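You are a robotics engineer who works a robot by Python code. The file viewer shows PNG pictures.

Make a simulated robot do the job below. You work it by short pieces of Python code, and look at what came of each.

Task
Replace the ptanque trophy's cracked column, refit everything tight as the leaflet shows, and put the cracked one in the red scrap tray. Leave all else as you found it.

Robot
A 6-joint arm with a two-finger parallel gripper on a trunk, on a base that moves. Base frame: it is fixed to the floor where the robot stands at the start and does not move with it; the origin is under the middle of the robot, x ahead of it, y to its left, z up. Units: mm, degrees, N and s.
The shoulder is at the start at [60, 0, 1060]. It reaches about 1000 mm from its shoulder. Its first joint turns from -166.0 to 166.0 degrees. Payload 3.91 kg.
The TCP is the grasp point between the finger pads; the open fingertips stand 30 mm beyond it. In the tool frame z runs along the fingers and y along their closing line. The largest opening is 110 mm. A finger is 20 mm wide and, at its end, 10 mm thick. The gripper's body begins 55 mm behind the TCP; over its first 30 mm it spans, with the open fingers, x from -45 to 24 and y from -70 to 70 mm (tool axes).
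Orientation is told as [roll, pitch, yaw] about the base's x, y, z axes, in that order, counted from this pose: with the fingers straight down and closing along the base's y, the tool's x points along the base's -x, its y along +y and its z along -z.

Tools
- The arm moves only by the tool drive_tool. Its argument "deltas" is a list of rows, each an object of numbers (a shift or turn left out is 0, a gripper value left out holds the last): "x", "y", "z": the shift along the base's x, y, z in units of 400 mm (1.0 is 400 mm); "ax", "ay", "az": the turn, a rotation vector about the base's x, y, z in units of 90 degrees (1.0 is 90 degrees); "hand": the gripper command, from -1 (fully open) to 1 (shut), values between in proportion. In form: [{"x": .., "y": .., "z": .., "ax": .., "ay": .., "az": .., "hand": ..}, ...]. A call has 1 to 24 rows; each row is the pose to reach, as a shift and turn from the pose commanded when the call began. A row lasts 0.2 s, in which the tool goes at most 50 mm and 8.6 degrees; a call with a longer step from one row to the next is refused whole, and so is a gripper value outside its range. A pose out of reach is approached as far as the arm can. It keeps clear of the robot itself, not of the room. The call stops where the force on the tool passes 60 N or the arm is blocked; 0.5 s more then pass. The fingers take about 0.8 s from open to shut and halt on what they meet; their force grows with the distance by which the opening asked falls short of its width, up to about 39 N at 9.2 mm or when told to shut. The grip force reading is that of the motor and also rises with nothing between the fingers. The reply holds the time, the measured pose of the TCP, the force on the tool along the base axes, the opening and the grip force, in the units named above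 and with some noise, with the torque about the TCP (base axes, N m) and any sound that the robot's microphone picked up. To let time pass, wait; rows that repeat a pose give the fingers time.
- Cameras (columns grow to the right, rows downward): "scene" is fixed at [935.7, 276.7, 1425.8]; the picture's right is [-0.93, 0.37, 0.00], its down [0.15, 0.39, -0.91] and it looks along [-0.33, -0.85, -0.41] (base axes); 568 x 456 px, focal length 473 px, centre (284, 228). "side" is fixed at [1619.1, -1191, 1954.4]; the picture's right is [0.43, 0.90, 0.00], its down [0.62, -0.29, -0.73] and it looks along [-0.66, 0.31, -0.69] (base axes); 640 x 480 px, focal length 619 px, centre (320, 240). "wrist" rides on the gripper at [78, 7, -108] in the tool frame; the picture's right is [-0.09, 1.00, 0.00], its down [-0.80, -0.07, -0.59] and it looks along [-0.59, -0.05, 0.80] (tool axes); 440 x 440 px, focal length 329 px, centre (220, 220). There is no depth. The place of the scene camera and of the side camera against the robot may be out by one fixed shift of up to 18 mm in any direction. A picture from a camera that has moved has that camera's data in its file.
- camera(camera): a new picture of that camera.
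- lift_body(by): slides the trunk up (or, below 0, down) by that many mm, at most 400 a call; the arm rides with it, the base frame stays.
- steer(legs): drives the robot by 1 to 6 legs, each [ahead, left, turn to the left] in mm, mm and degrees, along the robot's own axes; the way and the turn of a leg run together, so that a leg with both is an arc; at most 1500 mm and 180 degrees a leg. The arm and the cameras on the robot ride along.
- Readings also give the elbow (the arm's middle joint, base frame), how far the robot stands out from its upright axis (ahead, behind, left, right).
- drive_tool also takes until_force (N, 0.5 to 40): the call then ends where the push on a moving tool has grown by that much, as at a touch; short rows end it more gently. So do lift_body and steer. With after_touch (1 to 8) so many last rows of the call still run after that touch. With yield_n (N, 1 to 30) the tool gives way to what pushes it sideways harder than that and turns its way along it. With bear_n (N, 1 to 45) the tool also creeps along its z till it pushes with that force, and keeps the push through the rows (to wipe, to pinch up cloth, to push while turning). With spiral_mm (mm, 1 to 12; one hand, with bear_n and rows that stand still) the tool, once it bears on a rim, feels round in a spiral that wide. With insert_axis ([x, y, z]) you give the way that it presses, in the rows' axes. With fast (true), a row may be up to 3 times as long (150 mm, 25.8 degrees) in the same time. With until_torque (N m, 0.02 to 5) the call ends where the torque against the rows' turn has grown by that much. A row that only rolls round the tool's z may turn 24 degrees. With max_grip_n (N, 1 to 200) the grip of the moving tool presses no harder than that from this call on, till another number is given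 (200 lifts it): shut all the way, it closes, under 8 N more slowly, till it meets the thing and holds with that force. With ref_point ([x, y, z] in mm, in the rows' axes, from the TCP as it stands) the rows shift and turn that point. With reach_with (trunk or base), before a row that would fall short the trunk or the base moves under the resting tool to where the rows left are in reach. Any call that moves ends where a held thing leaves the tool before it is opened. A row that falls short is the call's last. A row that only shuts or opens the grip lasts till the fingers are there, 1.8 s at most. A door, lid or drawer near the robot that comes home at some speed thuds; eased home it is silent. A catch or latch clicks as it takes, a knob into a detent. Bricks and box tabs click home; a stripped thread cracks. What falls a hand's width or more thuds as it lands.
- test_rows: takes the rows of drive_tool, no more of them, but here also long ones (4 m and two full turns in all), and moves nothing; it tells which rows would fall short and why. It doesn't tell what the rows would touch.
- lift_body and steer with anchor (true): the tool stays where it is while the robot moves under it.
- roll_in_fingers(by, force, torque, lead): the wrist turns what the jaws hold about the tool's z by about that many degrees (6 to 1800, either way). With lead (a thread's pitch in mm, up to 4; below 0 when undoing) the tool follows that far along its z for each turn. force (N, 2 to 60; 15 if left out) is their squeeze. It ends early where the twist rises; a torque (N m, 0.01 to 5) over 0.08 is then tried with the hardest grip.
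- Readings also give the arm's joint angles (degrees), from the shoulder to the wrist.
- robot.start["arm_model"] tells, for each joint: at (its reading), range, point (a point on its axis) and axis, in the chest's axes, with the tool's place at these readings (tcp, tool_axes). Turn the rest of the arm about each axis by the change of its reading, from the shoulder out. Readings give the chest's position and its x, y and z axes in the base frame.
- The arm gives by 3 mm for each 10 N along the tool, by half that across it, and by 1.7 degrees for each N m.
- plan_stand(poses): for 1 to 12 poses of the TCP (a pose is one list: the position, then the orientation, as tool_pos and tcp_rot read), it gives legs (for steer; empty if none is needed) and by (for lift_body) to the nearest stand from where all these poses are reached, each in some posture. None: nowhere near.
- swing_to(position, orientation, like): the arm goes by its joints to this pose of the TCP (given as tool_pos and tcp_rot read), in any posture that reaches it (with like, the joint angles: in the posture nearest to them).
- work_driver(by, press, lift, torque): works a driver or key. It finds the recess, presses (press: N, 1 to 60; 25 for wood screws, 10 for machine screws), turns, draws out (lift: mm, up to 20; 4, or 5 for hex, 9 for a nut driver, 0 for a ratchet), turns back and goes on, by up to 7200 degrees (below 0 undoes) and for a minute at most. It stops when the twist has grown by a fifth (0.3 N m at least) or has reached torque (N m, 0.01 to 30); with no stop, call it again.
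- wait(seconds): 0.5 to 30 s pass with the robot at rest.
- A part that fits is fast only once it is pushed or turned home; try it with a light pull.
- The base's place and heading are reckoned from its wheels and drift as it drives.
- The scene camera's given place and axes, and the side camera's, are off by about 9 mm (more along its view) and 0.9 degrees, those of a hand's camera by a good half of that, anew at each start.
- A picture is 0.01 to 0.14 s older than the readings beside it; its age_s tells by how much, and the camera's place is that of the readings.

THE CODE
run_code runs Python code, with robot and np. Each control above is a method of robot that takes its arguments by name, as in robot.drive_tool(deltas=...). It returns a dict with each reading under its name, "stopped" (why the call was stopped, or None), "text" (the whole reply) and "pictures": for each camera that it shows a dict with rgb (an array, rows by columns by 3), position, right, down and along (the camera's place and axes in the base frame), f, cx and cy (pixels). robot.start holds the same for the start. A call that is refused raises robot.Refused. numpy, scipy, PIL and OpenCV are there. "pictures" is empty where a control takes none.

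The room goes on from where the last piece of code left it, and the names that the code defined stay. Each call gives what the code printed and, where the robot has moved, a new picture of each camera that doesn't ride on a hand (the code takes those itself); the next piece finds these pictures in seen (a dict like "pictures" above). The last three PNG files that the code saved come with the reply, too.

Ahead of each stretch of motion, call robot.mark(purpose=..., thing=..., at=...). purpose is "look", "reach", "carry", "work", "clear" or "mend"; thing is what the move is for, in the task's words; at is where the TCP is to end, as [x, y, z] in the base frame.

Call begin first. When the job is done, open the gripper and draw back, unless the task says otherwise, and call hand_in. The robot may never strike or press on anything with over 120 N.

Request:
begin()

```text
The code runs in /workdir/runs/start0.
clock: 0.0
tool_pos: [388.8, -201.9, 1212.5]
tcp_rot: [0.0, 0.1, -0.1]
wrist_force: [0.5, 0.6, 0.1]
ft_torque: [0.01, 0.02, 0.0]
grip_width: 110.1
gripper_force: 0.0
joint angles: [21.8, 9.8, 0.0, 84.1, 0.0, 86.0, -21.7]
elbow: [82.7, -8.7, 1492.8]
trunk travel left (down, up): [-475.0, 65.0]
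robot x, y, heading: [0.1, -0.7, 0.1]
stands out: [455.0, 280.0, 280.0, 280.0]
chest position: [-0.6, -0.1, 1060.0]
chest axes: [[1.0, 0.0, -0.0003], [0.0, 1.0, 0.0004], [0.0003, -0.0004, 1.0]]
at 0 s; pictures: scene, side
```

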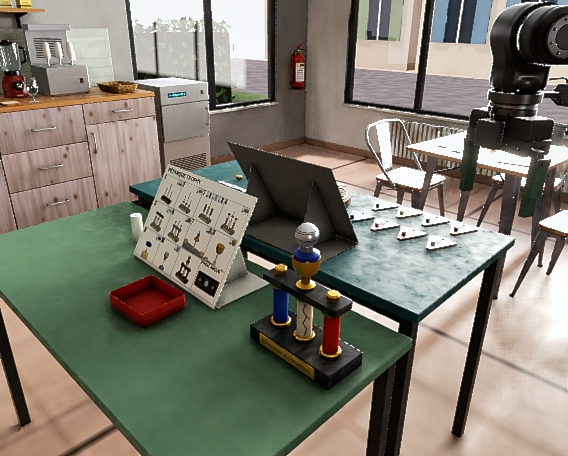

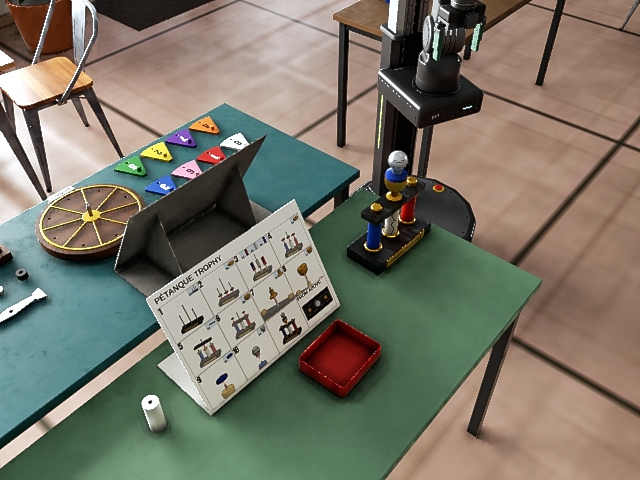

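```python
from PIL import Image
import cv2, json
print({k:v for k,v in robot.start.items() if k not in ('pictures',)})
P=robot.start['pictures']
for k,v in P.items():
    print(k,{a:b for a,b in v.items() if a!='rgb'})
def crop(p,box,s,name):
    im=Image.fromarray(p['rgb'] if isinstance(p,dict) else p).crop(box)
    im=im.resize((int(im.width*s),int(im.height*s)),Image.LANCZOS); im.save(name); return im
crop(P['side'],(135,190,355,420),5,'a.png')
crop(P['scene'],(230,205,380,400),5,'b.png')
w=robot.camera(camera='wrist')
print(w.keys()); print(w['text'])
Image.fromarray(w['pictures']['wrist']['rgb']).resize((880,880),Image.LANCZOS).save('c.png')
```

```text
{'stopped': None, 'text': 'clock: 0.0\ntool_pos: [388.8, -201.9, 1212.5]\ntcp_rot: [0.0, 0.1, -0.1]\nwrist_force: [0.5, 0.6, 0.1]\nft_torque: [0.01, 0.02, 0.0]\ngrip_width: 110.1\ngripper_force: 0.0\njoint angles: [21.8, 9.8, 0.0, 84.1, 0.0, 86.0, -21.7]\nelbow: [82.7, -8.7, 1492.8]\ntrunk travel left (down, up): [-475.0, 65.0]\nrobot x, y, heading: [0.1, -0.7, 0.1]\nstands out: [455.0, 280.0, 280.0, 280.0]\nchest position: [-0.6, -0.1, 1060.0]\nchest axes: [[1.0, 0.0, -0.0003], [0.0, 1.0, 0.0004], [0.0003, -0.0004, 1.0]]', 'clock': 0.0, 'tool_pos': [388.8, -201.9, 1212.5], 'tcp_rot': [0.0, 0.1, -0.1], 'wrist_force': [0.5, 0.6, 0.1], 'ft_torque': [0.01, 0.02, 0.0], 'grip_width': 110.1, 'gripper_force': 0.0, 'joint angles': [21.8, 9.8, 0.0, 84.1, 0.0, 86.0, -21.7], 'elbow': [82.7, -8.7, 1492.8], 'trunk travel left (down, up)': [-475.0, 65.0], 'robot x, y, heading': [0.1, -0.7, 0.1], 'stands out': [455.0, 280.0, 280.0, 280.0], 'chest position': [-0.6, -0.1, 1060.0], 'chest axes': [[1.0, 0.0, -0.0003], [0.0, 1.0, 0.0004], [0.0003, -0.0004, 1.0]], 'arm_model': {'at': [21.77, 9.83, 0.0, 84.1, 0.0, 86.03, -21.67], 'range':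 [[-164.0, 164.0], [-84.0, 118.0], [0.0, 0.0], [2.0, 152.0], [-164.0, 164.0], [-115.0, 115.0], [-172.0, 172.0]], 'point': [[59.7, 0.4, -179.9], [59.7, 0.5, 0.1], [80.1, -7.6, 127.3], [81.9, -8.3, 432.4], [185.5, -49.7, 374.7], [388.2, -200.7, 358.0], [388.2, -200.8, 288.0]], 'axis': [[0.0003, -0.0004, -1.0], [0.3709, 0.9287, -0.0003], [0.0, 0.0, 0.0], [0.3709, 0.9287, -0.0003], [0.9265, -0.37, -0.068], [0.3709, 0.9287, -0.0004], [0.001, -0.0008, -1.0]], 'slides': [False, False, False, False, False, False, False], 'tcp': [388.4, -200.9, 153.0], 'tool_axes': [[-1.0, 0.0016, -0.001], [0.0016, 1.0, -0.0008], [0.001, -0.0008, -1.0]]}}
scene {'position': array([ 935.7,  276.7, 1425.8]), 'right': array([-0.9308,  0.3656,  0.    ]), 'down': array([ 0.1517,  0.3862, -0.9099]), 'along': array([-0.3326, -0.8469, -0.4149]), 'f': 472.8, 'cx': 284.0, 'cy': 228.0, 'age_s': 0.098}
wrist {'position': array([ 311.1, -195. , 1320.9]), 'right': array([ 0.0899,  0.996 , -0.0013]), 'down': array([ 0.8003, -0.0715,  0.5954]), 'along': array([ 0.5929, -0.0546, -0.8034]), 'f': 329.0, 'cx': 220.0, 'cy': 220.0, 'age_s': 0.117}
side {'position': array([ 1619.1, -1191. ,  1954.4]), 'right': array([0.4283, 0.9037, 0.    ]), 'down': array([ 0.6202, -0.2939, -0.7273]), 'along': array([-0.6572,  0.3115, -0.6863]), 'f': 618.9, 'cx': 320.0, 'cy': 240.0, 'age_s': 0.113}
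dict_keys(['stopped', 'text', 'taken', 'pictures'])
taken
at 0 s; pictures: a.png, b.png, c.png
```

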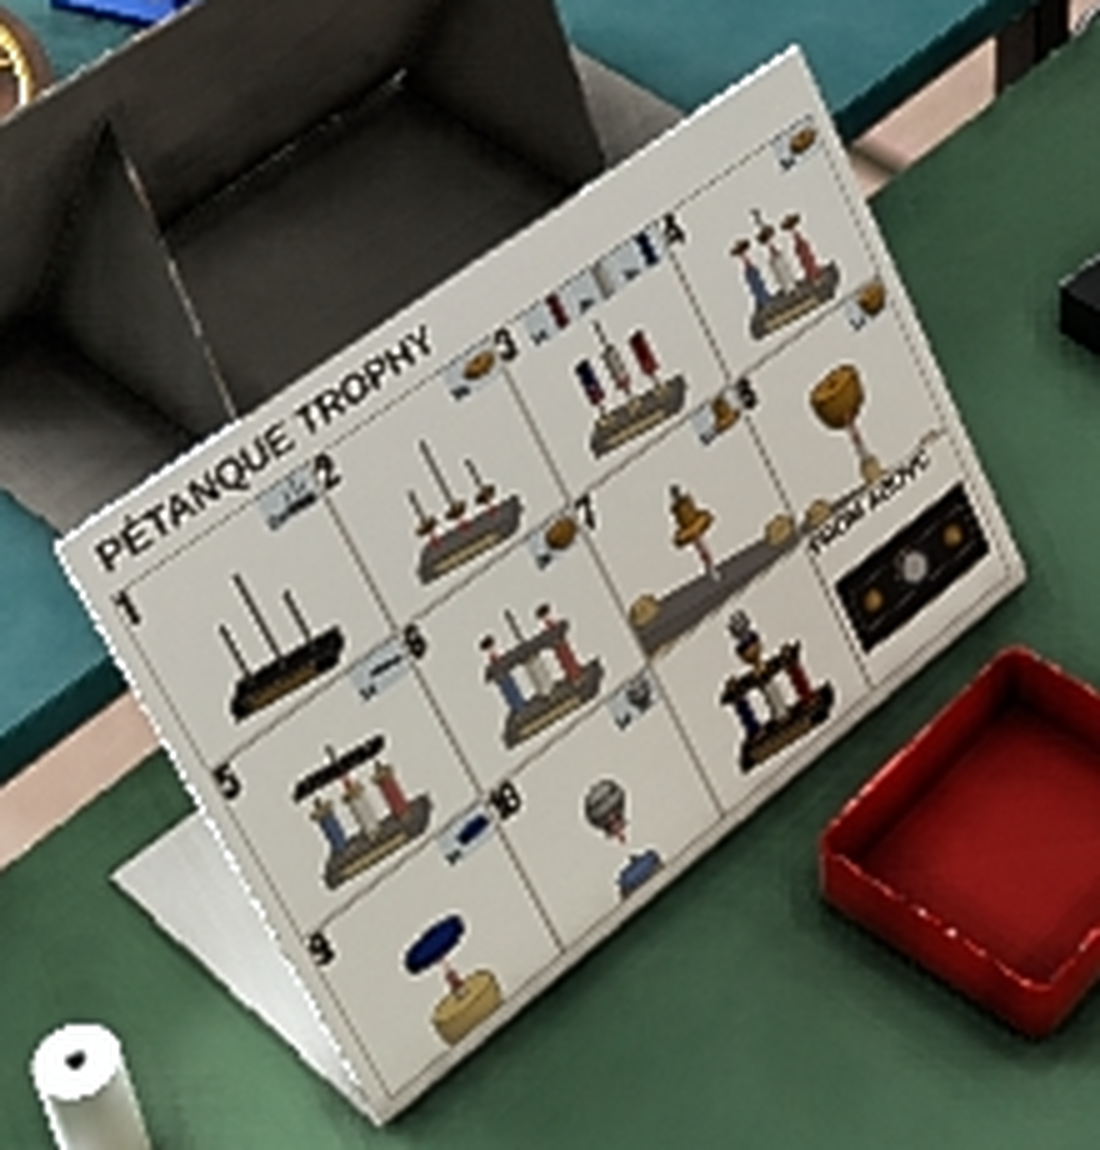

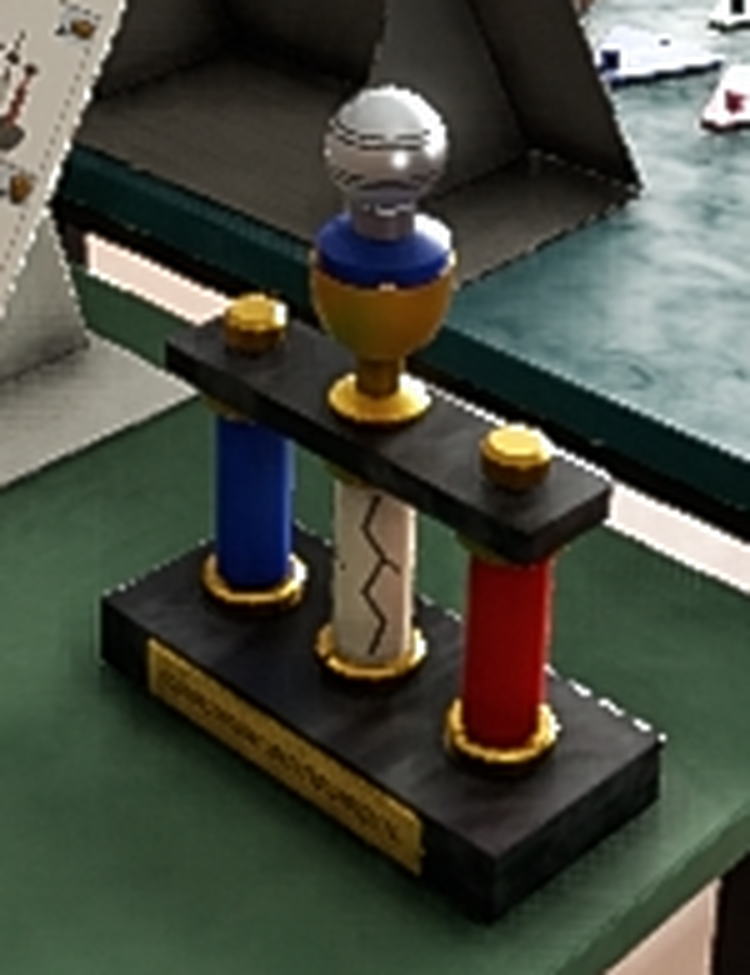

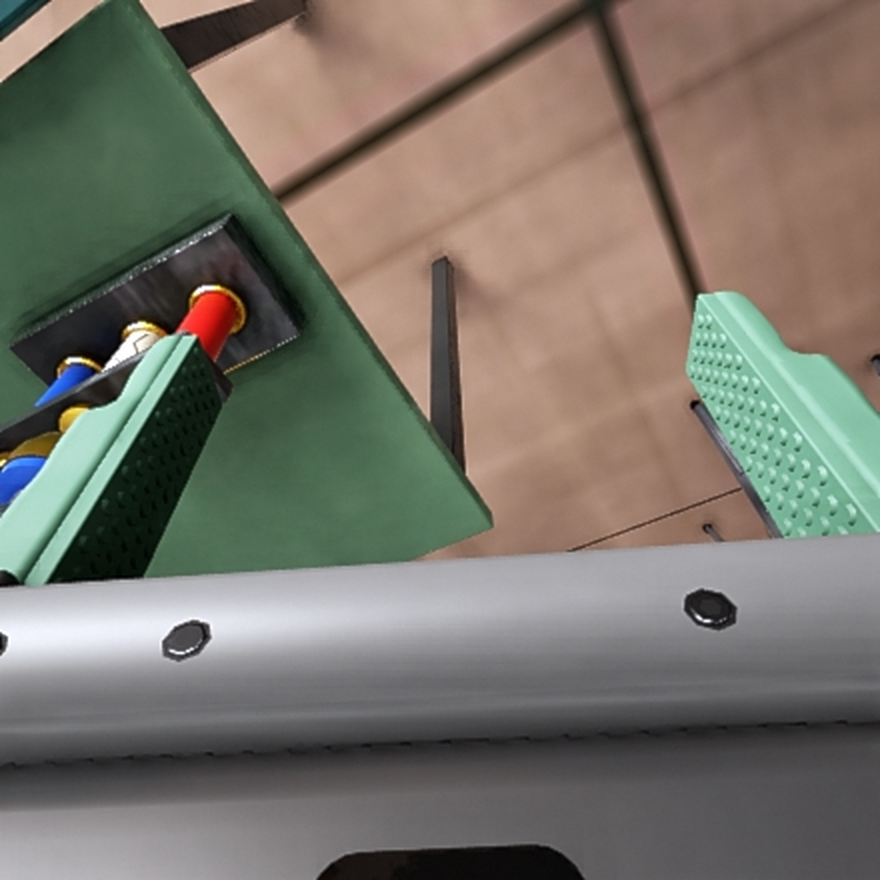

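```python
def avg(cam,n=8):
    ps=[robot.camera(camera=cam)['pictures'][cam] for _ in range(n)]
    p=dict(ps[-1]); p['rgb']=np.clip(np.mean([q['rgb'].astype(float) for q in ps],0),0,255).astype(np.uint8)
    return p
S0=avg('scene'); D0=avg('side'); W0=avg('wrist')
# rectify leaflet
def rect(p,quad,w,h,name):
    M=cv2.getPerspectiveTransform(np.float32(quad),np.float32([[0,0],[w,0],[w,h],[0,h]]))
    im=cv2.warpPerspective(p['rgb'],M,(w,h),flags=cv2.INTER_CUBIC); Image.fromarray(im).save(name)
rect(D0,[(146,297.5),(294,198.5),(340,305.5),(211.5,415)],1400,1100,'a.png')
rect(S0,[(167,166),(257,198),(215,309),(133,256)],1400,1100,'b.png')
crop(D0,(335,135,445,285),8,'c.png')
```

```text
at 0 s; pictures: a.png, b.png, c.png
```

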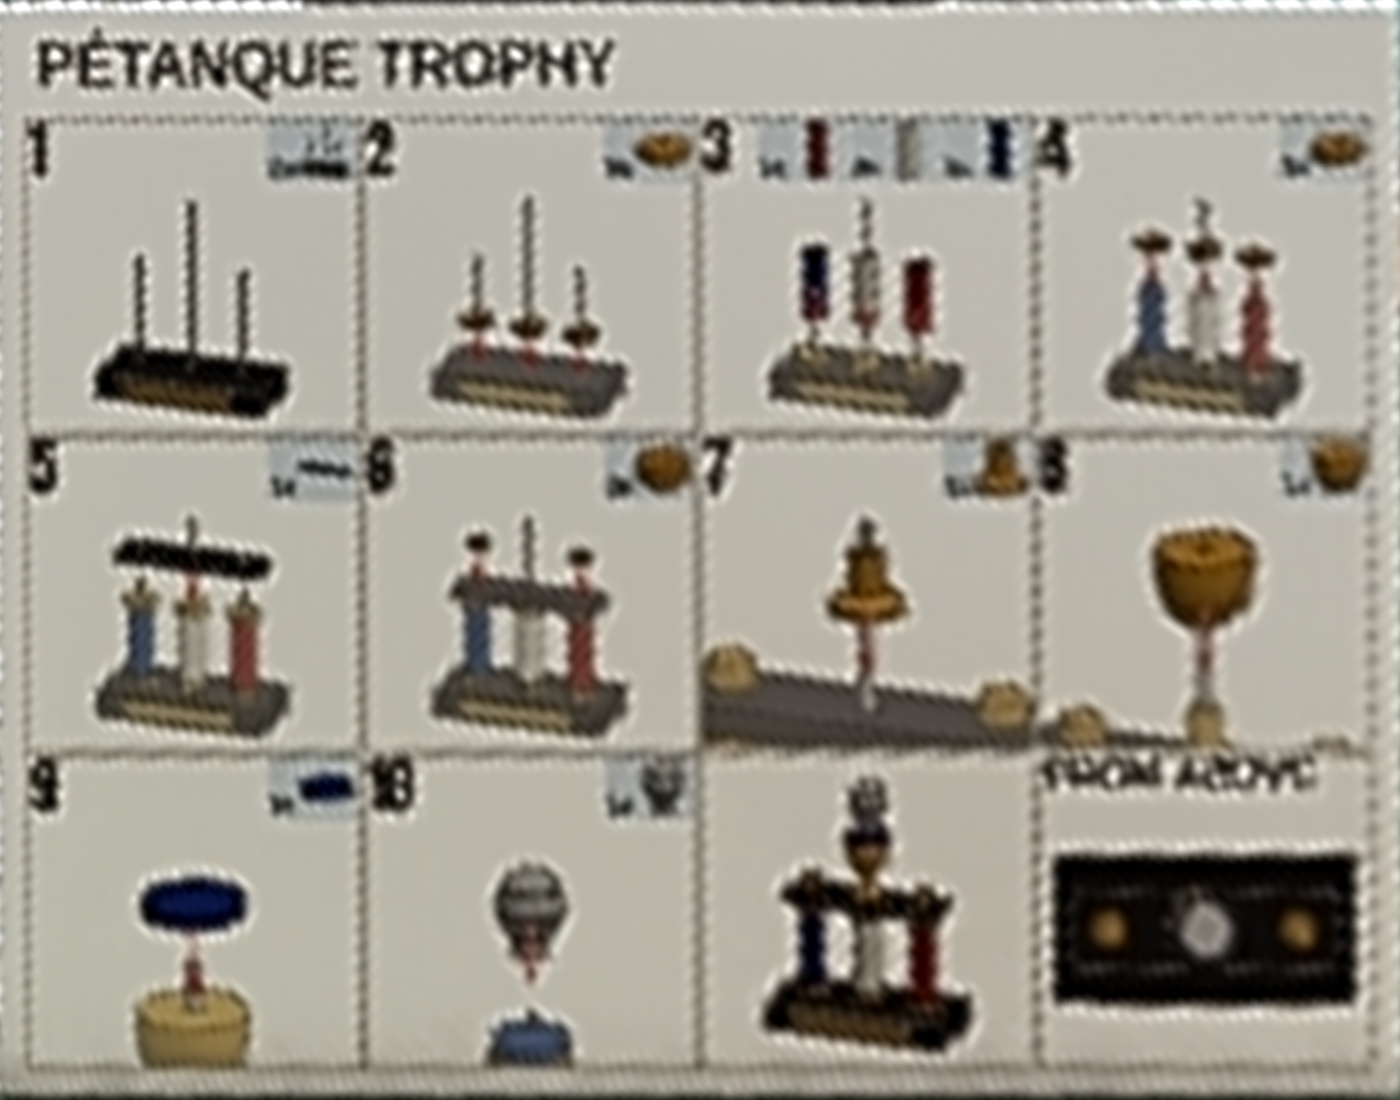

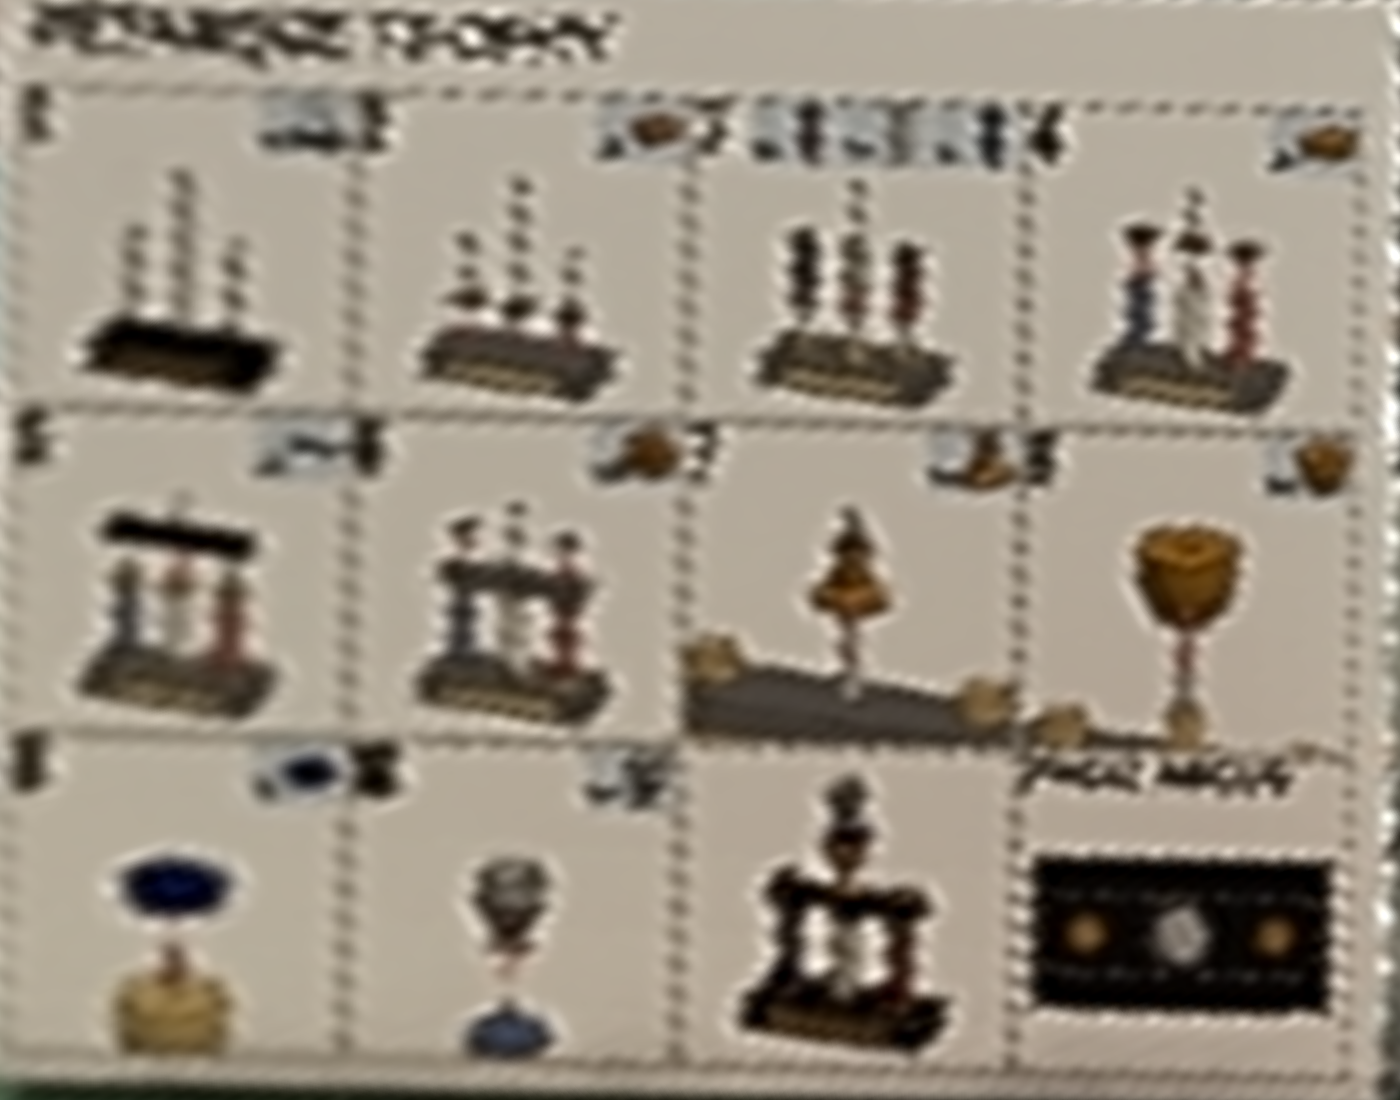

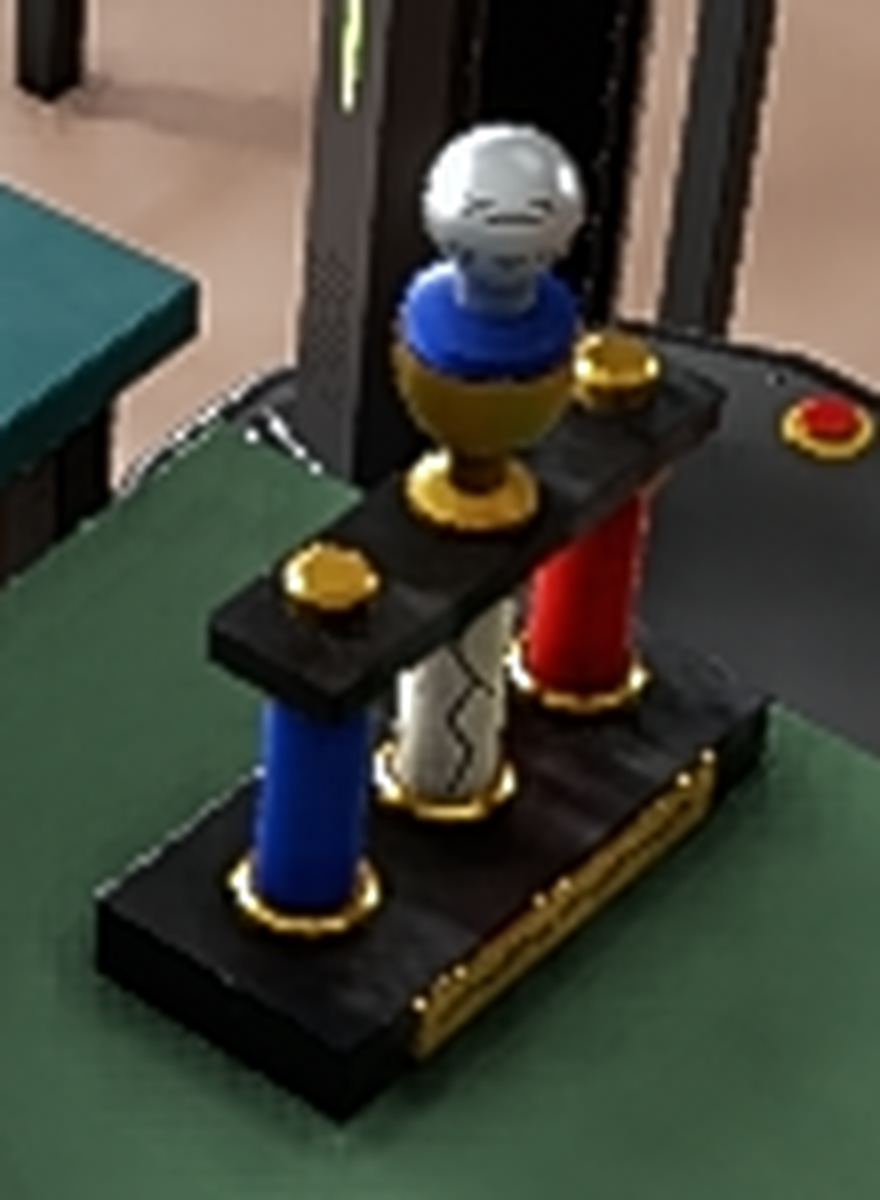

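```python
np.set_printoptions(precision=1,suppress=True,linewidth=160)
def ray(p,u,v):
    d=np.array(p['along'])+np.array(p['right'])*(u-p['cx'])/p['f']+np.array(p['down'])*(v-p['cy'])/p['f']
    return np.array(p['position'],float),d/np.linalg.norm(d)
def proj(p,X):
    d=np.array(X,float)-p['position']; z=d@p['along']
    return np.stack([p['cx']+p['f']*(d@p['right'])/z,p['cy']+p['f']*(d@p['down'])/z],-1)
def tri(*obs):
    A=np.zeros((3,3));b=np.zeros(3);R=[]
    for p,(u,v) in obs:
        o,d=ray(p,u,v);M=np.eye(3)-np.outer(d,d);A+=M;b+=M@o;R.append((o,M))
    X=np.linalg.solve(A,b); return X,[round(float(np.linalg.norm(M@(X-o))),1) for o,M in R]
def onz(p,u,v,z):
    o,d=ray(p,u,v); return o+d*(z-o[2])/d[2]
sc=lambda u,v:(230+u/5,205+v/5)
sd=lambda u,v:(335+u/8,135+v/8)
pts={'ball':(sc(385,147),sd(503,203)),'nutB':(sc(255,312),sd(331,572)),'nutR':(sc(517,445),sd(616,360)),
'ringB':(sc(255,575),sd(305,888)),'ringW':(sc(372,650),sd(445,778)),'ringR':(sc(502,730),sd(578,672)),
'base_fl_top':(sc(102,597),sd(342,1050)),'base_fl_bot':(sc(102,660),sd(342,1120)),'base_fr_top':(sc(495,855),sd(770,703)),
'plate_fl_top':(sc(166,340),sd(335,685)),'plate_fr_top':(sc(532,532),sd(724,392)),'stemfoot':(sc(379,398),sd(472,490)),
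'spare_top':((135.5,215.5),(150.5,401.5)),'table_c':((412,338),(361,188)),'leaf_tr':((257,198),(294,198.5)),'leaf_tl':((167,166),(146,297.5)),'leaf_br':((215,309),(340,305.5)),'leaf_bl':((133,256),(211.5,415))}
for k,(a,b) in pts.items(): print(k,*tri((S0,a),(D0,b)))
crop(S0,(90,190,290,340),6,'a.png'); crop(D0,(120,290,400,460),4.5,'b.png'); crop(W0,(0,90,180,290),6,'c.png')
```

```text
ball [ 582.3 -482.5 1040.4] [10.9, 10.9]
nutB [ 610.1 -550.3  937.3] [11.1, 11.1]
nutR [ 555.5 -412.8  938.5] [10.2, 10.2]
ringB [ 610.7 -550.3  800.9] [10.4, 10.4]
ringW [ 583.6 -480.9  801.1] [10.4, 10.4]
ringR [ 556.3 -411.8  801.9] [10.0, 10.0]
base_fl_top [ 675.9 -571.2  792.6] [11.1, 11.1]
base_fl_bot [ 677.3 -569.2  759.7] [11.4, 11.4]
base_fr_top [ 589.3 -353.4  794.1] [8.1, 8.1]
plate_fl_top [ 644.5 -566.2  922.7] [11.8, 11.8]
plate_fr_top [ 567.7 -376.8  923.2] [8.9, 8.9]
stemfoot [ 582.5 -482.   926.7] [10.7, 10.7]
spare_top [  856.8 -1204.3   839.5] [14.5, 14.5]
table_c [ 332.6 -436.6  756.5] [12.4, 12.4]
leaf_tr [ 589.1 -764.7 1019.6] [14.0, 14.0]
leaf_tl [  745.6 -1151.7  1012.2] [19.1, 19.1]
leaf_br [ 726.8 -706.5  759.6] [9.8, 9.8]
leaf_bl [  885.2 -1093.9   751.9] [14.7, 14.7]
at 0 s; pictures: a.png, b.png, c.png
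```

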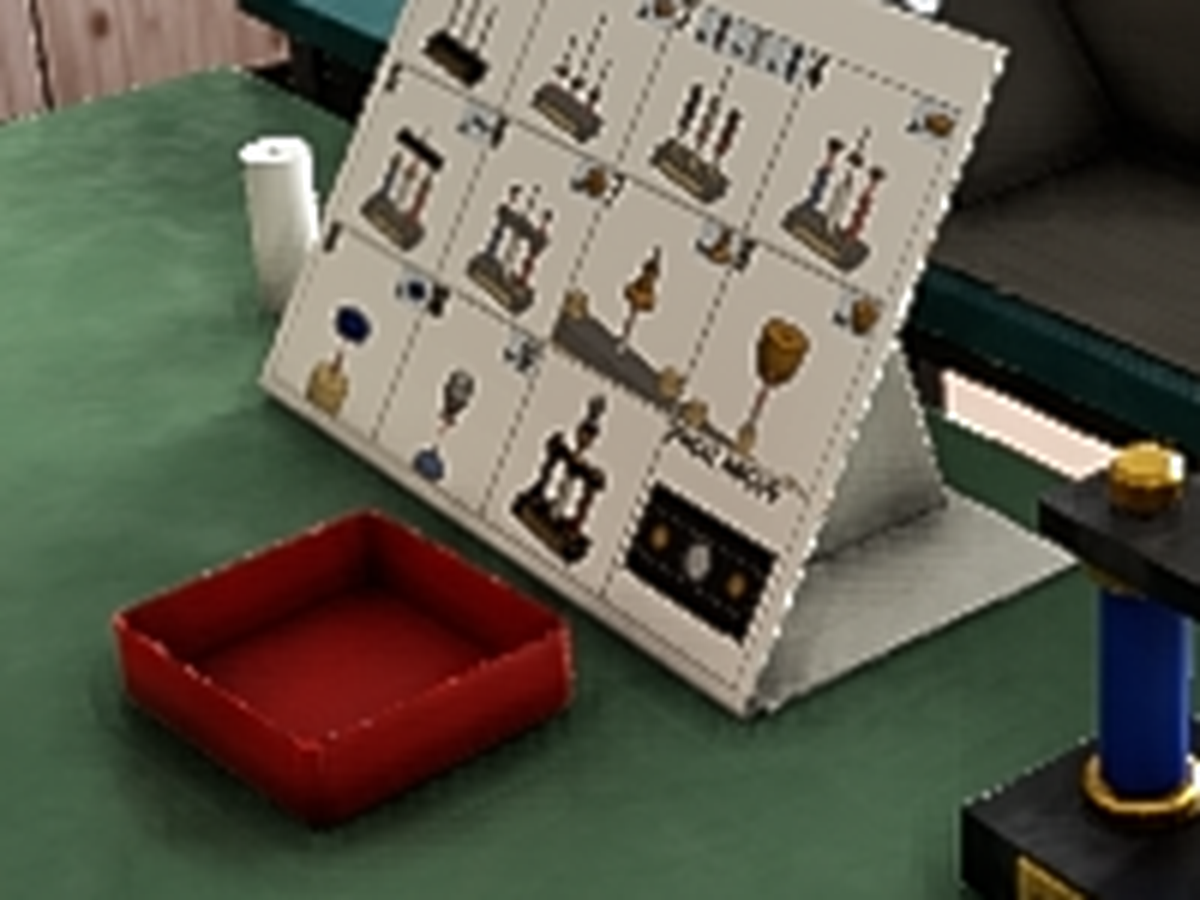

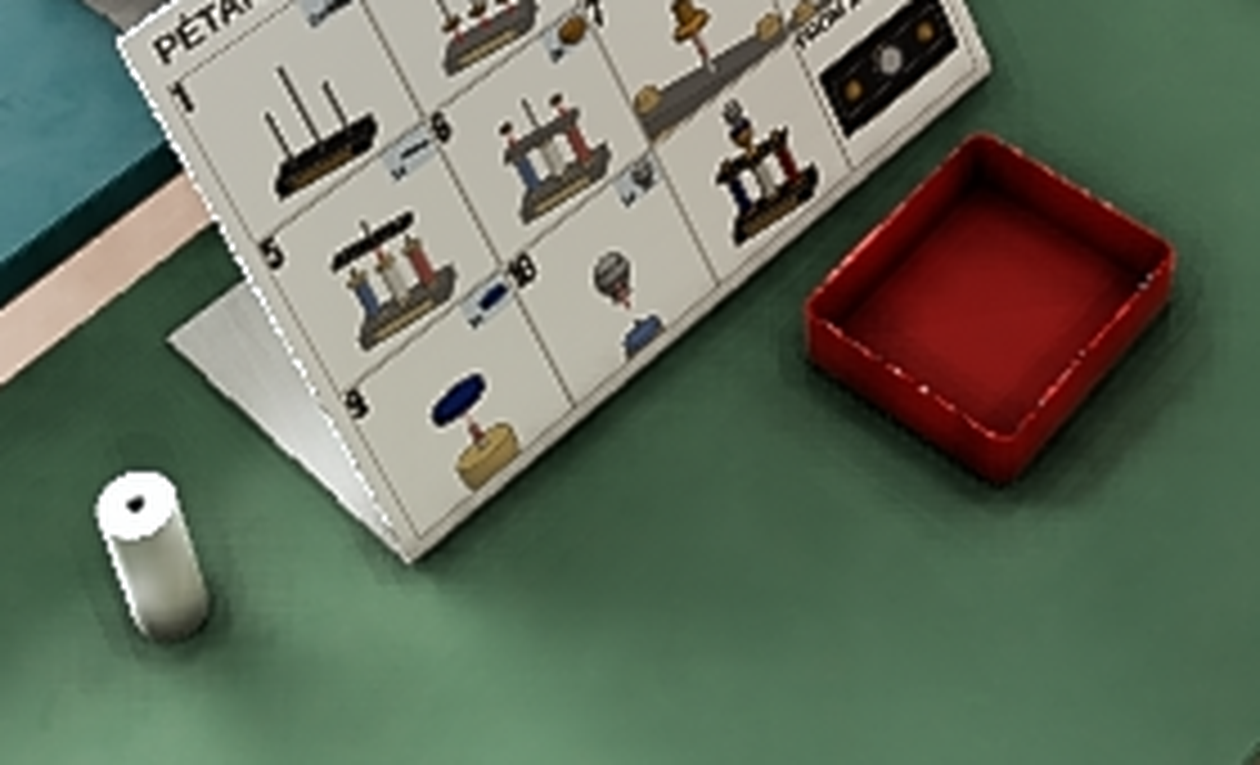

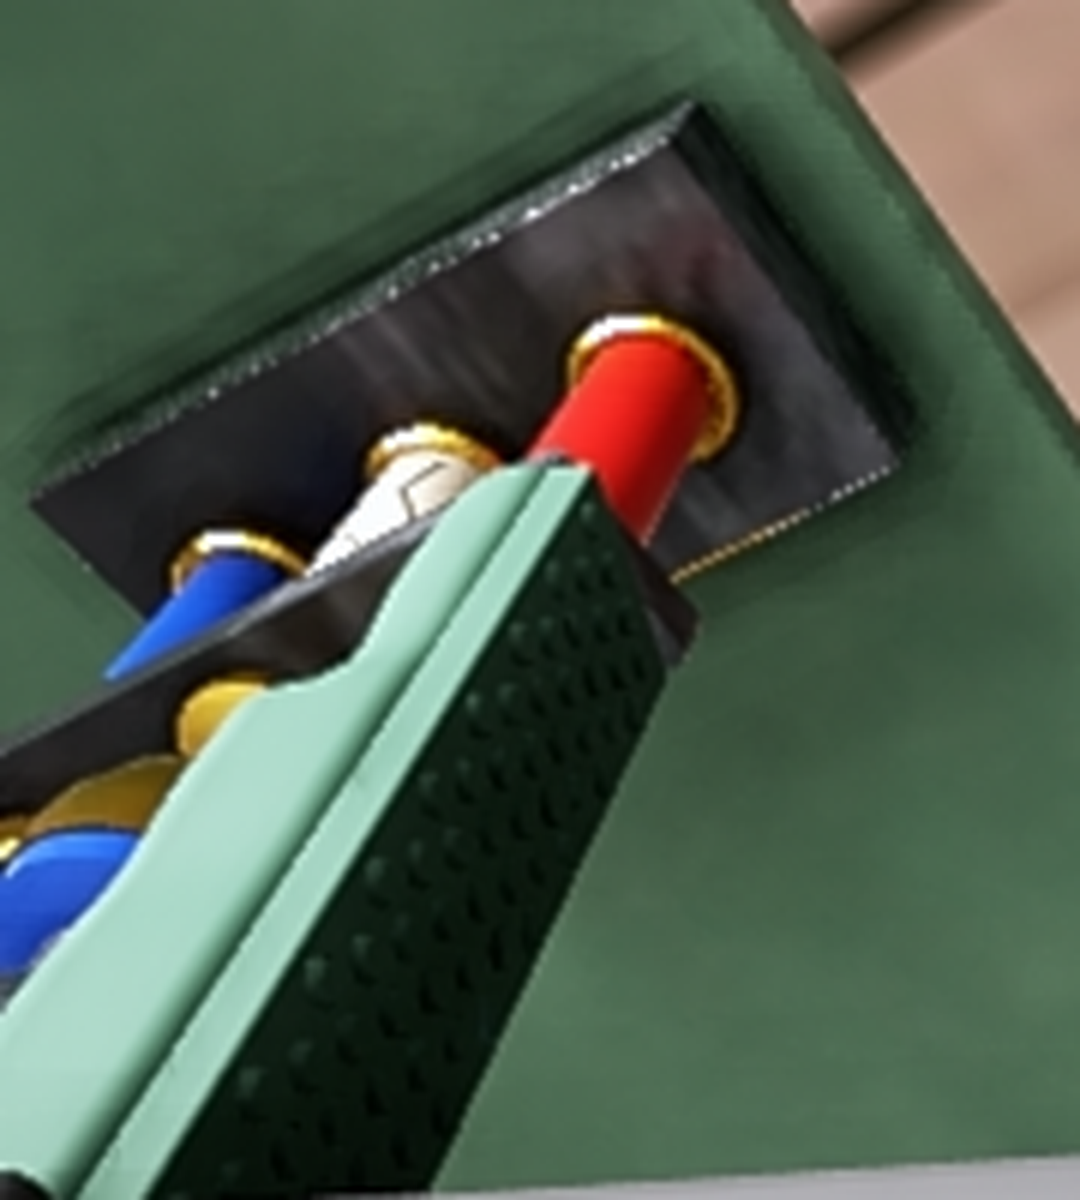

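```python
crop(D0,(340,0,520,250),5,'a.png'); crop(S0,(440,0,568,240),5,'b.png')
zt=756
for n,uv in dict(c0=(361,188),c1=(542,281),e=(386,479),bk=(0,468)).items(): print(n,onz(D0,*uv,zt))
for n,uv in dict(c0=(412,338),e1=(0,295),e2=(141,455),e3=(290,455),far=(130,201),far2=(0,235)).items(): print(n,onz(S0,*uv,zt))
print('legfoot',onz(D0,474,436,0))
tray=[((90+120/6,190+622/6),(120+1003/4.5,290+440/4.5)),((90+318/6,190+745/6),(120+1172/4.5,290+255/4.5)),((90+568/6,190+622/6),(120+980/4.5,290+135/4.5)),((90+368/6,190+512/6),(120+808/4.5,290+305/4.5))]
for a,b in tray: print('tray',*tri((S0,a),(D0,b)))
print(proj(D0,[[0,0,0],[0,0,200],[60,0,880],[60,0,1060],[388.8,-201.9,1212.5]]),proj(S0,[[388.8,-201.9,1212.5],[388.8,-256.9,1182.5],[388.8,-146.9,1182.5]]))
```

```text
c0 [ 313.8 -431.8  756. ]
c1 [ 864.5 -185.6  756. ]
e [1158.1 -826.2  756. ]
bk [  802.6 -1522.6   756. ]
c0 [ 348.5 -426.7  756. ]
e1 [1241.1 -969.4  756. ]
e2 [ 952.8 -330.4  756. ]
e3 [ 722.1 -239.8  756. ]
far [  865.4 -1546.7   756. ]
far2 [ 1293.4 -1381.9   756. ]
legfoot [ 863.9 -245.8    0. ]
tray [ 963.6 -818.4  792.6] [9.9, 9.9]
tray [ 900.1 -691.7  794.7] [6.6, 6.6]
tray [ 791.8 -746.2  795.6] [9.4, 9.4]
tray [ 855.  -872.6  794.8] [11.9, 11.9]
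[[405.3 255. ]
 [409.8 221.7]
 [438.5  84.6]
 [445.8  34.7]
 [459.7  44.3]] [[517.8 176.4]
 [486.  184.5]
 [545.  209.4]]
at 0 s; pictures: a.png, b.png
```

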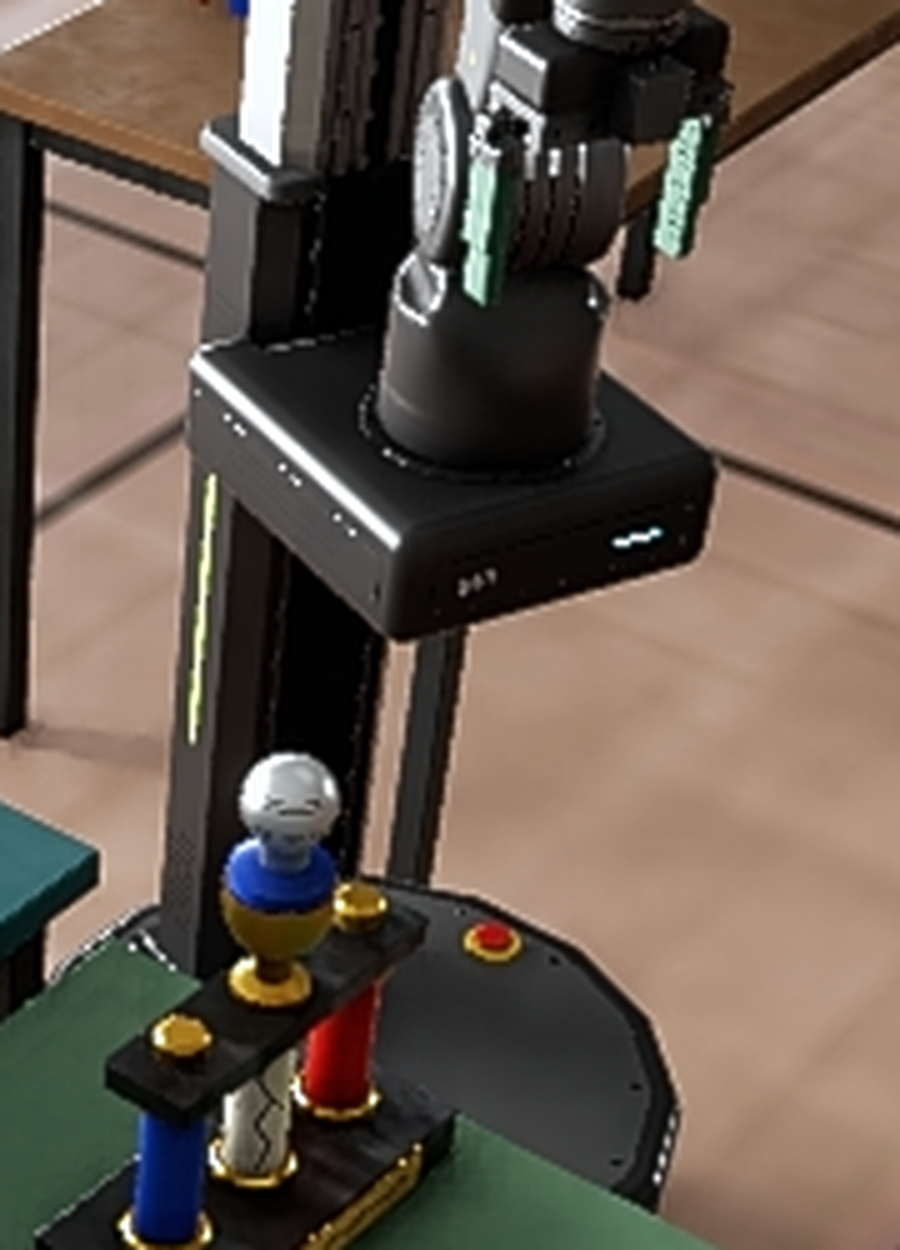

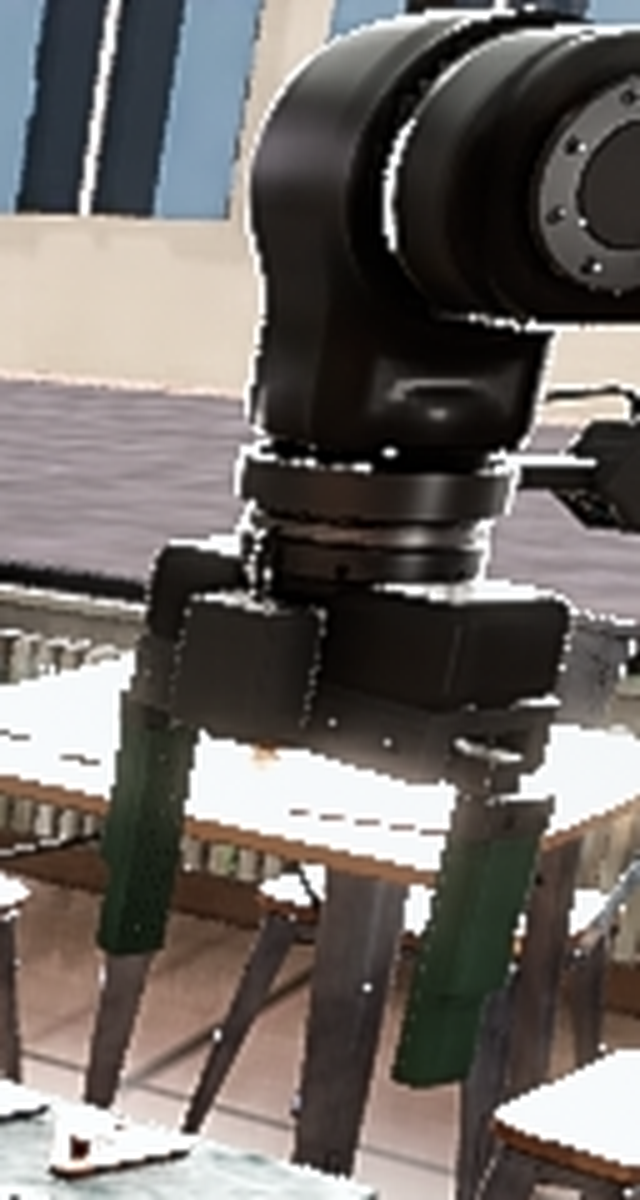

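```python
from scipy.spatial.transform import Rotation as Ro
from scipy.optimize import least_squares
R0=np.diag([-1.,1,-1])
def Rof(rpy): return Ro.from_euler('xyz',rpy,degrees=True).as_matrix()@R0
def rpyof(R): return Ro.from_matrix(R@R0.T).as_euler('xyz',degrees=True)
def adj(p,x):
    q=dict(p); M=Ro.from_rotvec(np.radians(x[3:6])).as_matrix()
    q['position']=np.array(p['position'])+x[:3]
    for k in('right','down','along'): q[k]=M@np.array(p[k])
    return q
sw=lambda u,v:(u/6,90+v/6)
obs={k:{'s':a,'d':b} for k,(a,b) in pts.items()}
for i,(a,b) in enumerate(tray): obs['tray%d'%i]={'s':a,'d':b}
obs['base_fr_top']['w']=sw(897,467); obs['ringR']['w']=sw(652,388); obs['ringW']['w']=sw(440,492);obs['ringB']['w']=sw(243,592)
obs['base_bl_top']={'d':sd(97,903),'w':sw(32,500)}
obs['base_br_top']={'s':sc(663,738),'w':sw(678,140)}
obs['c1']={'d':(542,281),'w':(246.5,262)}
obs['teal_c']={'s':(515,238),'d':(226,104)}; obs['teal_c2']={'s':(415,314),'d':(360,170)}
names=list(obs); cams={'s':S0,'d':D0,'w':W0}
X0=np.array([tri(*[(cams[c],uv) for c,uv in obs[n].items()])[0] for n in names])
known=[([388.8,-261.9,1182.5],{'s':(466.4,190),'d':(436.4,60)}),([388.8,-141.9,1182.5],{'s':(526,217),'d':(474.4,50.4)}),([60,0,880],{'d':(340+485/5,412/5)})]
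def res(x):
    C={'s':adj(S0,x[0:6]),'d':adj(D0,x[6:12]),'w':adj(W0,x[12:18])}; X=x[18:].reshape(-1,3); r=[]
    for n,Y in zip(names,X):
        for c,uv in obs[n].items(): r+=list((proj(C[c],Y)-uv)/0.8)
    for i,(Y,o) in enumerate(known):
        for c,uv in o.items(): r+=list((proj(C[c],Y)-uv)/(1 if i<2 else 3))
    r+=list(x[0:3]/14)+list(x[3:6]/.7)+list(x[6:9]/14)+list(x[9:12]/.7)+list(x[12:15]/4)+list(x[15:18]/.4)
    g=lambda n:X[names.index(n)]
    r+=list((g('ball')-g('ringW'))[:2]/1.5)+[(g('ringB')-g('ringR'))[2],(g('table_c')-g('c1'))[2]/3,(g('table_c')-g('leaf_bl'))[2]/4,(g('table_c')-g('base_fl_bot'))[2]/3]
    return np.array(r)
s=least_squares(res,np.r_[np.zeros(18),X0.ravel()],loss='soft_l1')
print(s.x[:18].reshape(3,6),np.abs(s.fun).max(),s.cost)
BA=dict(zip(names,s.x[18:].reshape(-1,3)))
for n in names: print(n,BA[n])
xs,xd=s.x[:6].copy(),s.x[6:12].copy()
S1,D1=adj(S0,xs),adj(D0,xd)
zt=BA['c1'][2]
print([onz(D1,*uv,zt) for uv in [(542,281),(386,479)]],[onz(S1,*uv,zt) for uv in [(0,295),(141,455),(130,201),(0,235)]],onz(D1,474,436,0))
# chest corners
for uv in [(405,545),(715,455),(195,350)]: print('chest top',onz(D1,340+uv[0]/5,uv[1]/5,880))
Y=onz(D1,340+405/5,545/5,880)
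print([(z,proj(D1,[Y[0],Y[1],z])) for z in (820,800,780,760)],(340+400/5,640/5))
```

```text
[[  3.4  25.9   9.7  -0.6   0.6  -0.6]
 [ -1.2  -0.9 -10.8   0.4   0.1  -0.1]
 [  5.7   0.3  -2.    0.3  -0.3   0.2]] 1.8504644308916887 15.66619342717747
ball [ 573.  -474.5 1044.1]
nutB [ 601.1 -543.3  940.7]
nutR [ 545.2 -403.9  940.4]
ringB [ 600.5 -544.7  803.2]
ringW [ 573.  -474.2  802.4]
ringR [ 545.7 -402.7  803.1]
base_fl_top [ 667.5 -564.5  795.2]
base_fl_bot [ 668.5 -562.7  761. ]
base_fr_top [ 579.9 -342.2  795.5]
plate_fl_top [ 636.1 -559.9  926. ]
plate_fr_top [ 557.2 -367.6  924.7]
stemfoot [ 572.8 -474.1  929.3]
spare_top [  850.7 -1198.    850. ]
table_c [ 319.  -424.4  758.6]
leaf_tr [ 580.5 -758.8 1025.7]
leaf_tl [  738.6 -1146.5  1023.4]
leaf_br [ 718.9 -700.7  764. ]
leaf_bl [  878.  -1088.6   760.8]
tray0 [ 958.5 -815.1  799.1]
tray1 [ 894.5 -687.6  799.8]
tray2 [ 785.  -741.2  800.8]
tray3 [ 848.8 -868.3  801.6]
base_bl_top [ 569.5 -603.1  792.7]
base_br_top [ 480.1 -379.3  795.3]
c1 [ 864.6 -177.9  756.9]
teal_c [-232.9 -665.4  816.2]
teal_c2 [ 314.9 -429.3  821.5]
[array([ 865.3, -178.4,  756.9]), array([1159.3, -819.6,  756.9])] [array([1233.7, -990.2,  756.9]), array([ 943.6, -325.7,  756.9]), array([  839.4, -1608.4,   756.9]), array([ 1285.1, -1425.4,   756.9])] [ 862.8 -231.5    0. ]
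chest top [ 169.2 -130.2  880. ]
chest top [159.2 123.8 880. ]
chest top [-118.3 -124.7  880. ]
[(820, array([418.9, 124.8])), (800, array([418.2, 129.9])), (780, array([417.5, 135. ])), (760, array([416.9, 140. ]))] (420.0, 128.0)
at 0 s; pictures: none, as the robot has not moved
```

```python
AM=robot.start['arm_model']
_at=np.array(AM['at']);_pt=np.array(AM['point']);_ax=np.array(AM['axis']);_rg=np.array(AM['range'])
IDX=[0,1,3,4,5,6]
def fk(q):
    R=np.eye(3);t=np.zeros(3)
    for i in IDX:
        a=_ax[i]/np.linalg.norm(_ax[i]);M=Ro.from_rotvec(a*np.radians(q[i]-_at[i])).as_matrix()
        t=t+R@(_pt[i]-M@_pt[i]);R=R@M
    return R@np.array(AM['tcp'])+t,R@np.array(AM['tool_axes']).T
def ik(p,R,q0,cp,cR):
    pl=cR.T@(np.array(p)-cp);Rl=cR.T@R
    def f(x):
        q=np.zeros(7);q[IDX]=x;a,B=fk(q);return np.r_[a-pl,200*Ro.from_matrix(B@Rl.T).as_rotvec()]
    x0=np.clip(np.array(q0,float)[IDX],_rg[IDX,0]+.1,_rg[IDX,1]-.1)
    s=least_squares(f,x0,bounds=(_rg[IDX,0],_rg[IDX,1]));q=np.zeros(7);q[IDX]=s.x;return q,np.linalg.norm(s.fun)
Rz=lambda a:Ro.from_euler('z',a,degrees=True).as_matrix()
Ry=lambda a:Ro.from_euler('y',a,degrees=True).as_matrix()
C0=np.array([319,-424.]);U=np.array([.411,-.912]);V=np.array([.912,.411])
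uv=lambda u,v,z:np.r_[C0+u*U+v*V,z]
def Rt(yaw,tilt=0): return Rz(yaw)@Ry(-tilt)@R0   # tilt>0: fingers point ahead
for (su,sv) in [(420,790),(330,800),(560,790)]:
    cp=uv(su,sv,1060);cR=Rz(204.3);print('stand',su,sv,cp)
    for n,p,R in [('ball',uv(150,211,1060),Rt(201.2)),('ball180',uv(150,211,1060),Rt(21.2)),('park',uv(200,430,790),Rt(201.2))]+[('col%d %d'%(t,z),uv(150,211,z),Rt(201.2,t)@Rz(f)) for t,f in ((60,180),(75,180)) for z in (890,1130)]+[('tray',uv(550,359,850),Rt(201.2-30,60)@Rz(180)),('spare',uv(924,167,840),Rt(201.2+30,60)@Rz(180))]:
        out=[]
        for q0 in ([0,30,0,80,0,60,0],[0,30,0,80,0,-40,150],[0,30,0,80,0,-40,-150],[0,30,0,80,90,40,90],[0,30,0,80,-90,40,-90],[0,30,0,80,90,40,-90],[0,30,0,80,-90,40,90]):
            q,e=ik(p,R,q0,cp,cR)
            if e<1 and not any(np.abs(q-o).max()<2 for o in out): out.append(q)
        print(' ',n,[np.round(o[IDX]).astype(int).tolist() for o in out])
print(Rt(0,60)@[0,0,1],Rt(0,60)@[1,0,0])
```

```text
stand 420 790 [1212.1 -482.3 1060. ]
  ball [[21, 42, 64, 0, 74, -18]]
  ball180 [[21, 42, 64, 0, 74, 162]]
  park [[26, 54, 110, 0, 16, -23]]
  col60 890 [[30, 56, 106, -34, -45, -169], [41, 54, 92, 118, 38, 34]]
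  col60 1130 [[35, 28, 105, -75, -28, -124], [34, 25, 87, 68, 29, 98]]
  col75 890 [[45, 61, 94, 130, 58, 19]]
  col75 1130 [[33, 31, 108, -46, -42, -151], [41, 28, 92, 105, 38, 60]]
  tray [[-42, 61, 126, -109, 62, 8], [-46, 58, 107, 88, -58, 163]]
  spare [[-49, 69, 62, 66, -21, 127], [-41, 71, 73, -153, 26, -18]]
stand 330 800 [1184.2 -396.2 1060. ]
  ball [[12, 39, 70, 0, 71, -9]]
  ball180 [[12, 39, 70, 0, 71, 171]]
  park [[12, 53, 116, 0, 11, -9]]
  col60 890 [[33, 53, 101, 137, 39, 21]]
  col60 1130 [[20, 23, 109, -53, -19, -137], [22, 21, 93, 67, 18, 105]]
  col75 890 [[35, 61, 103, 144, 61, 10]]
  col75 1130 [[18, 26, 112, -25, -36, -163], [32, 24, 99, 119, 32, 49]]
  tray [[-53, 61, 115, -91, 60, -5], [-52, 59, 96, 100, -61, 151]]
  spare [[-50, 75, 44, 98, -20, 94], [-47, 78, 59, -128, 23, -39]]
stand 560 790 [1269.6 -610.  1060. ]
  ball [[33, 52, 46, 0, 82, -30]]
  ball180 [[33, 52, 46, 0, 82, 150]]
  park [[42, 57, 94, 0, 29, -39]]
  col60 890 [[46, 62, 91, -61, -43, -152], [50, 59, 74, 94, 39, 57]]
  col60 1130 [[50, 38, 87, -96, -40, -111], [46, 36, 70, 63, 42, 99]]
  col75 890 [[47, 67, 91, -50, -60, -162], [54, 65, 76, 112, 54, 38]]
  col75 1130 [[49, 41, 92, -69, -48, -135], [51, 38, 75, 91, 46, 73]]
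  tray [[-8, 65, 135, -144, 76, 14]]
  spare [[-42, 65, 83, 26, -30, 164]]
[ 0.9  0.  -0.5] [-0.5  0.  -0.9]
at 0 s; pictures: none, as the robot has not moved
```

```python
def leg(a,b):
    th=np.radians(b[2]-a[2]);d=np.array(b[:2],float)-a[:2]
    h=np.radians(a[2])+th/2;M=np.array([[np.cos(h),np.sin(h)],[-np.sin(h),np.cos(h)]])
    k=1 if abs(th)<1e-6 else (th/2)/np.sin(th/2)
    return [float(x) for x in M@d*k]+[float(b[2]-a[2])]
ST=dict(robot.start)
def show(r,full=False):
    global ST
    ST=r
    print(r['text'] if full else '\n'.join(l for l in r['text'].split('\n') if not l.startswith(('elbow','trunk','stands','chest','robot x'))))
    return r
def save(p,name,s=2): Image.fromarray(p['rgb']).resize((int(p['rgb'].shape[1]*s),int(p['rgb'].shape[0]*s)),Image.LANCZOS).save(name)
robot.mark(purpose='reach',thing="trophy's ball (drive to the table's front side)",at=[780,-460,1212])
L=leg(np.array([0,0,0.]),[880,250,-35]);print(L)
r=show(robot.steer(legs=[L]),True)
w=avg('wrist',2);save(w,'a.png')
```

```text
[776.1053315670522, 510.9578316087756, -35.0]
clock: 4.9
tool_pos: [1070.6, -145.1, 1211.3]
tcp_rot: [0.0, 0.0, -34.5]
wrist_force: [-0.5, 0.4, -0.8]
ft_torque: [0.0, -0.01, -0.02]
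grip_width: 110.1
gripper_force: 0.0
joint angles: [21.8, 9.9, 0.0, 84.1, 0.0, 86.0, -21.7]
elbow: [924.4, 186.8, 1490.1]
trunk travel left (down, up): [-475.0, 65.0]
robot x, y, heading: [861.4, 243.8, -34.6]
stands out: [456.0, 280.0, 280.0, 280.0]
chest position: [863.2, 240.5, 1059.4]
chest axes: [[0.8251, -0.565, -0.0001], [0.565, 0.8251, 0.0006], [-0.0003, -0.0006, 1.0]]
at 5 s; pictures: scene, side, a.png
```

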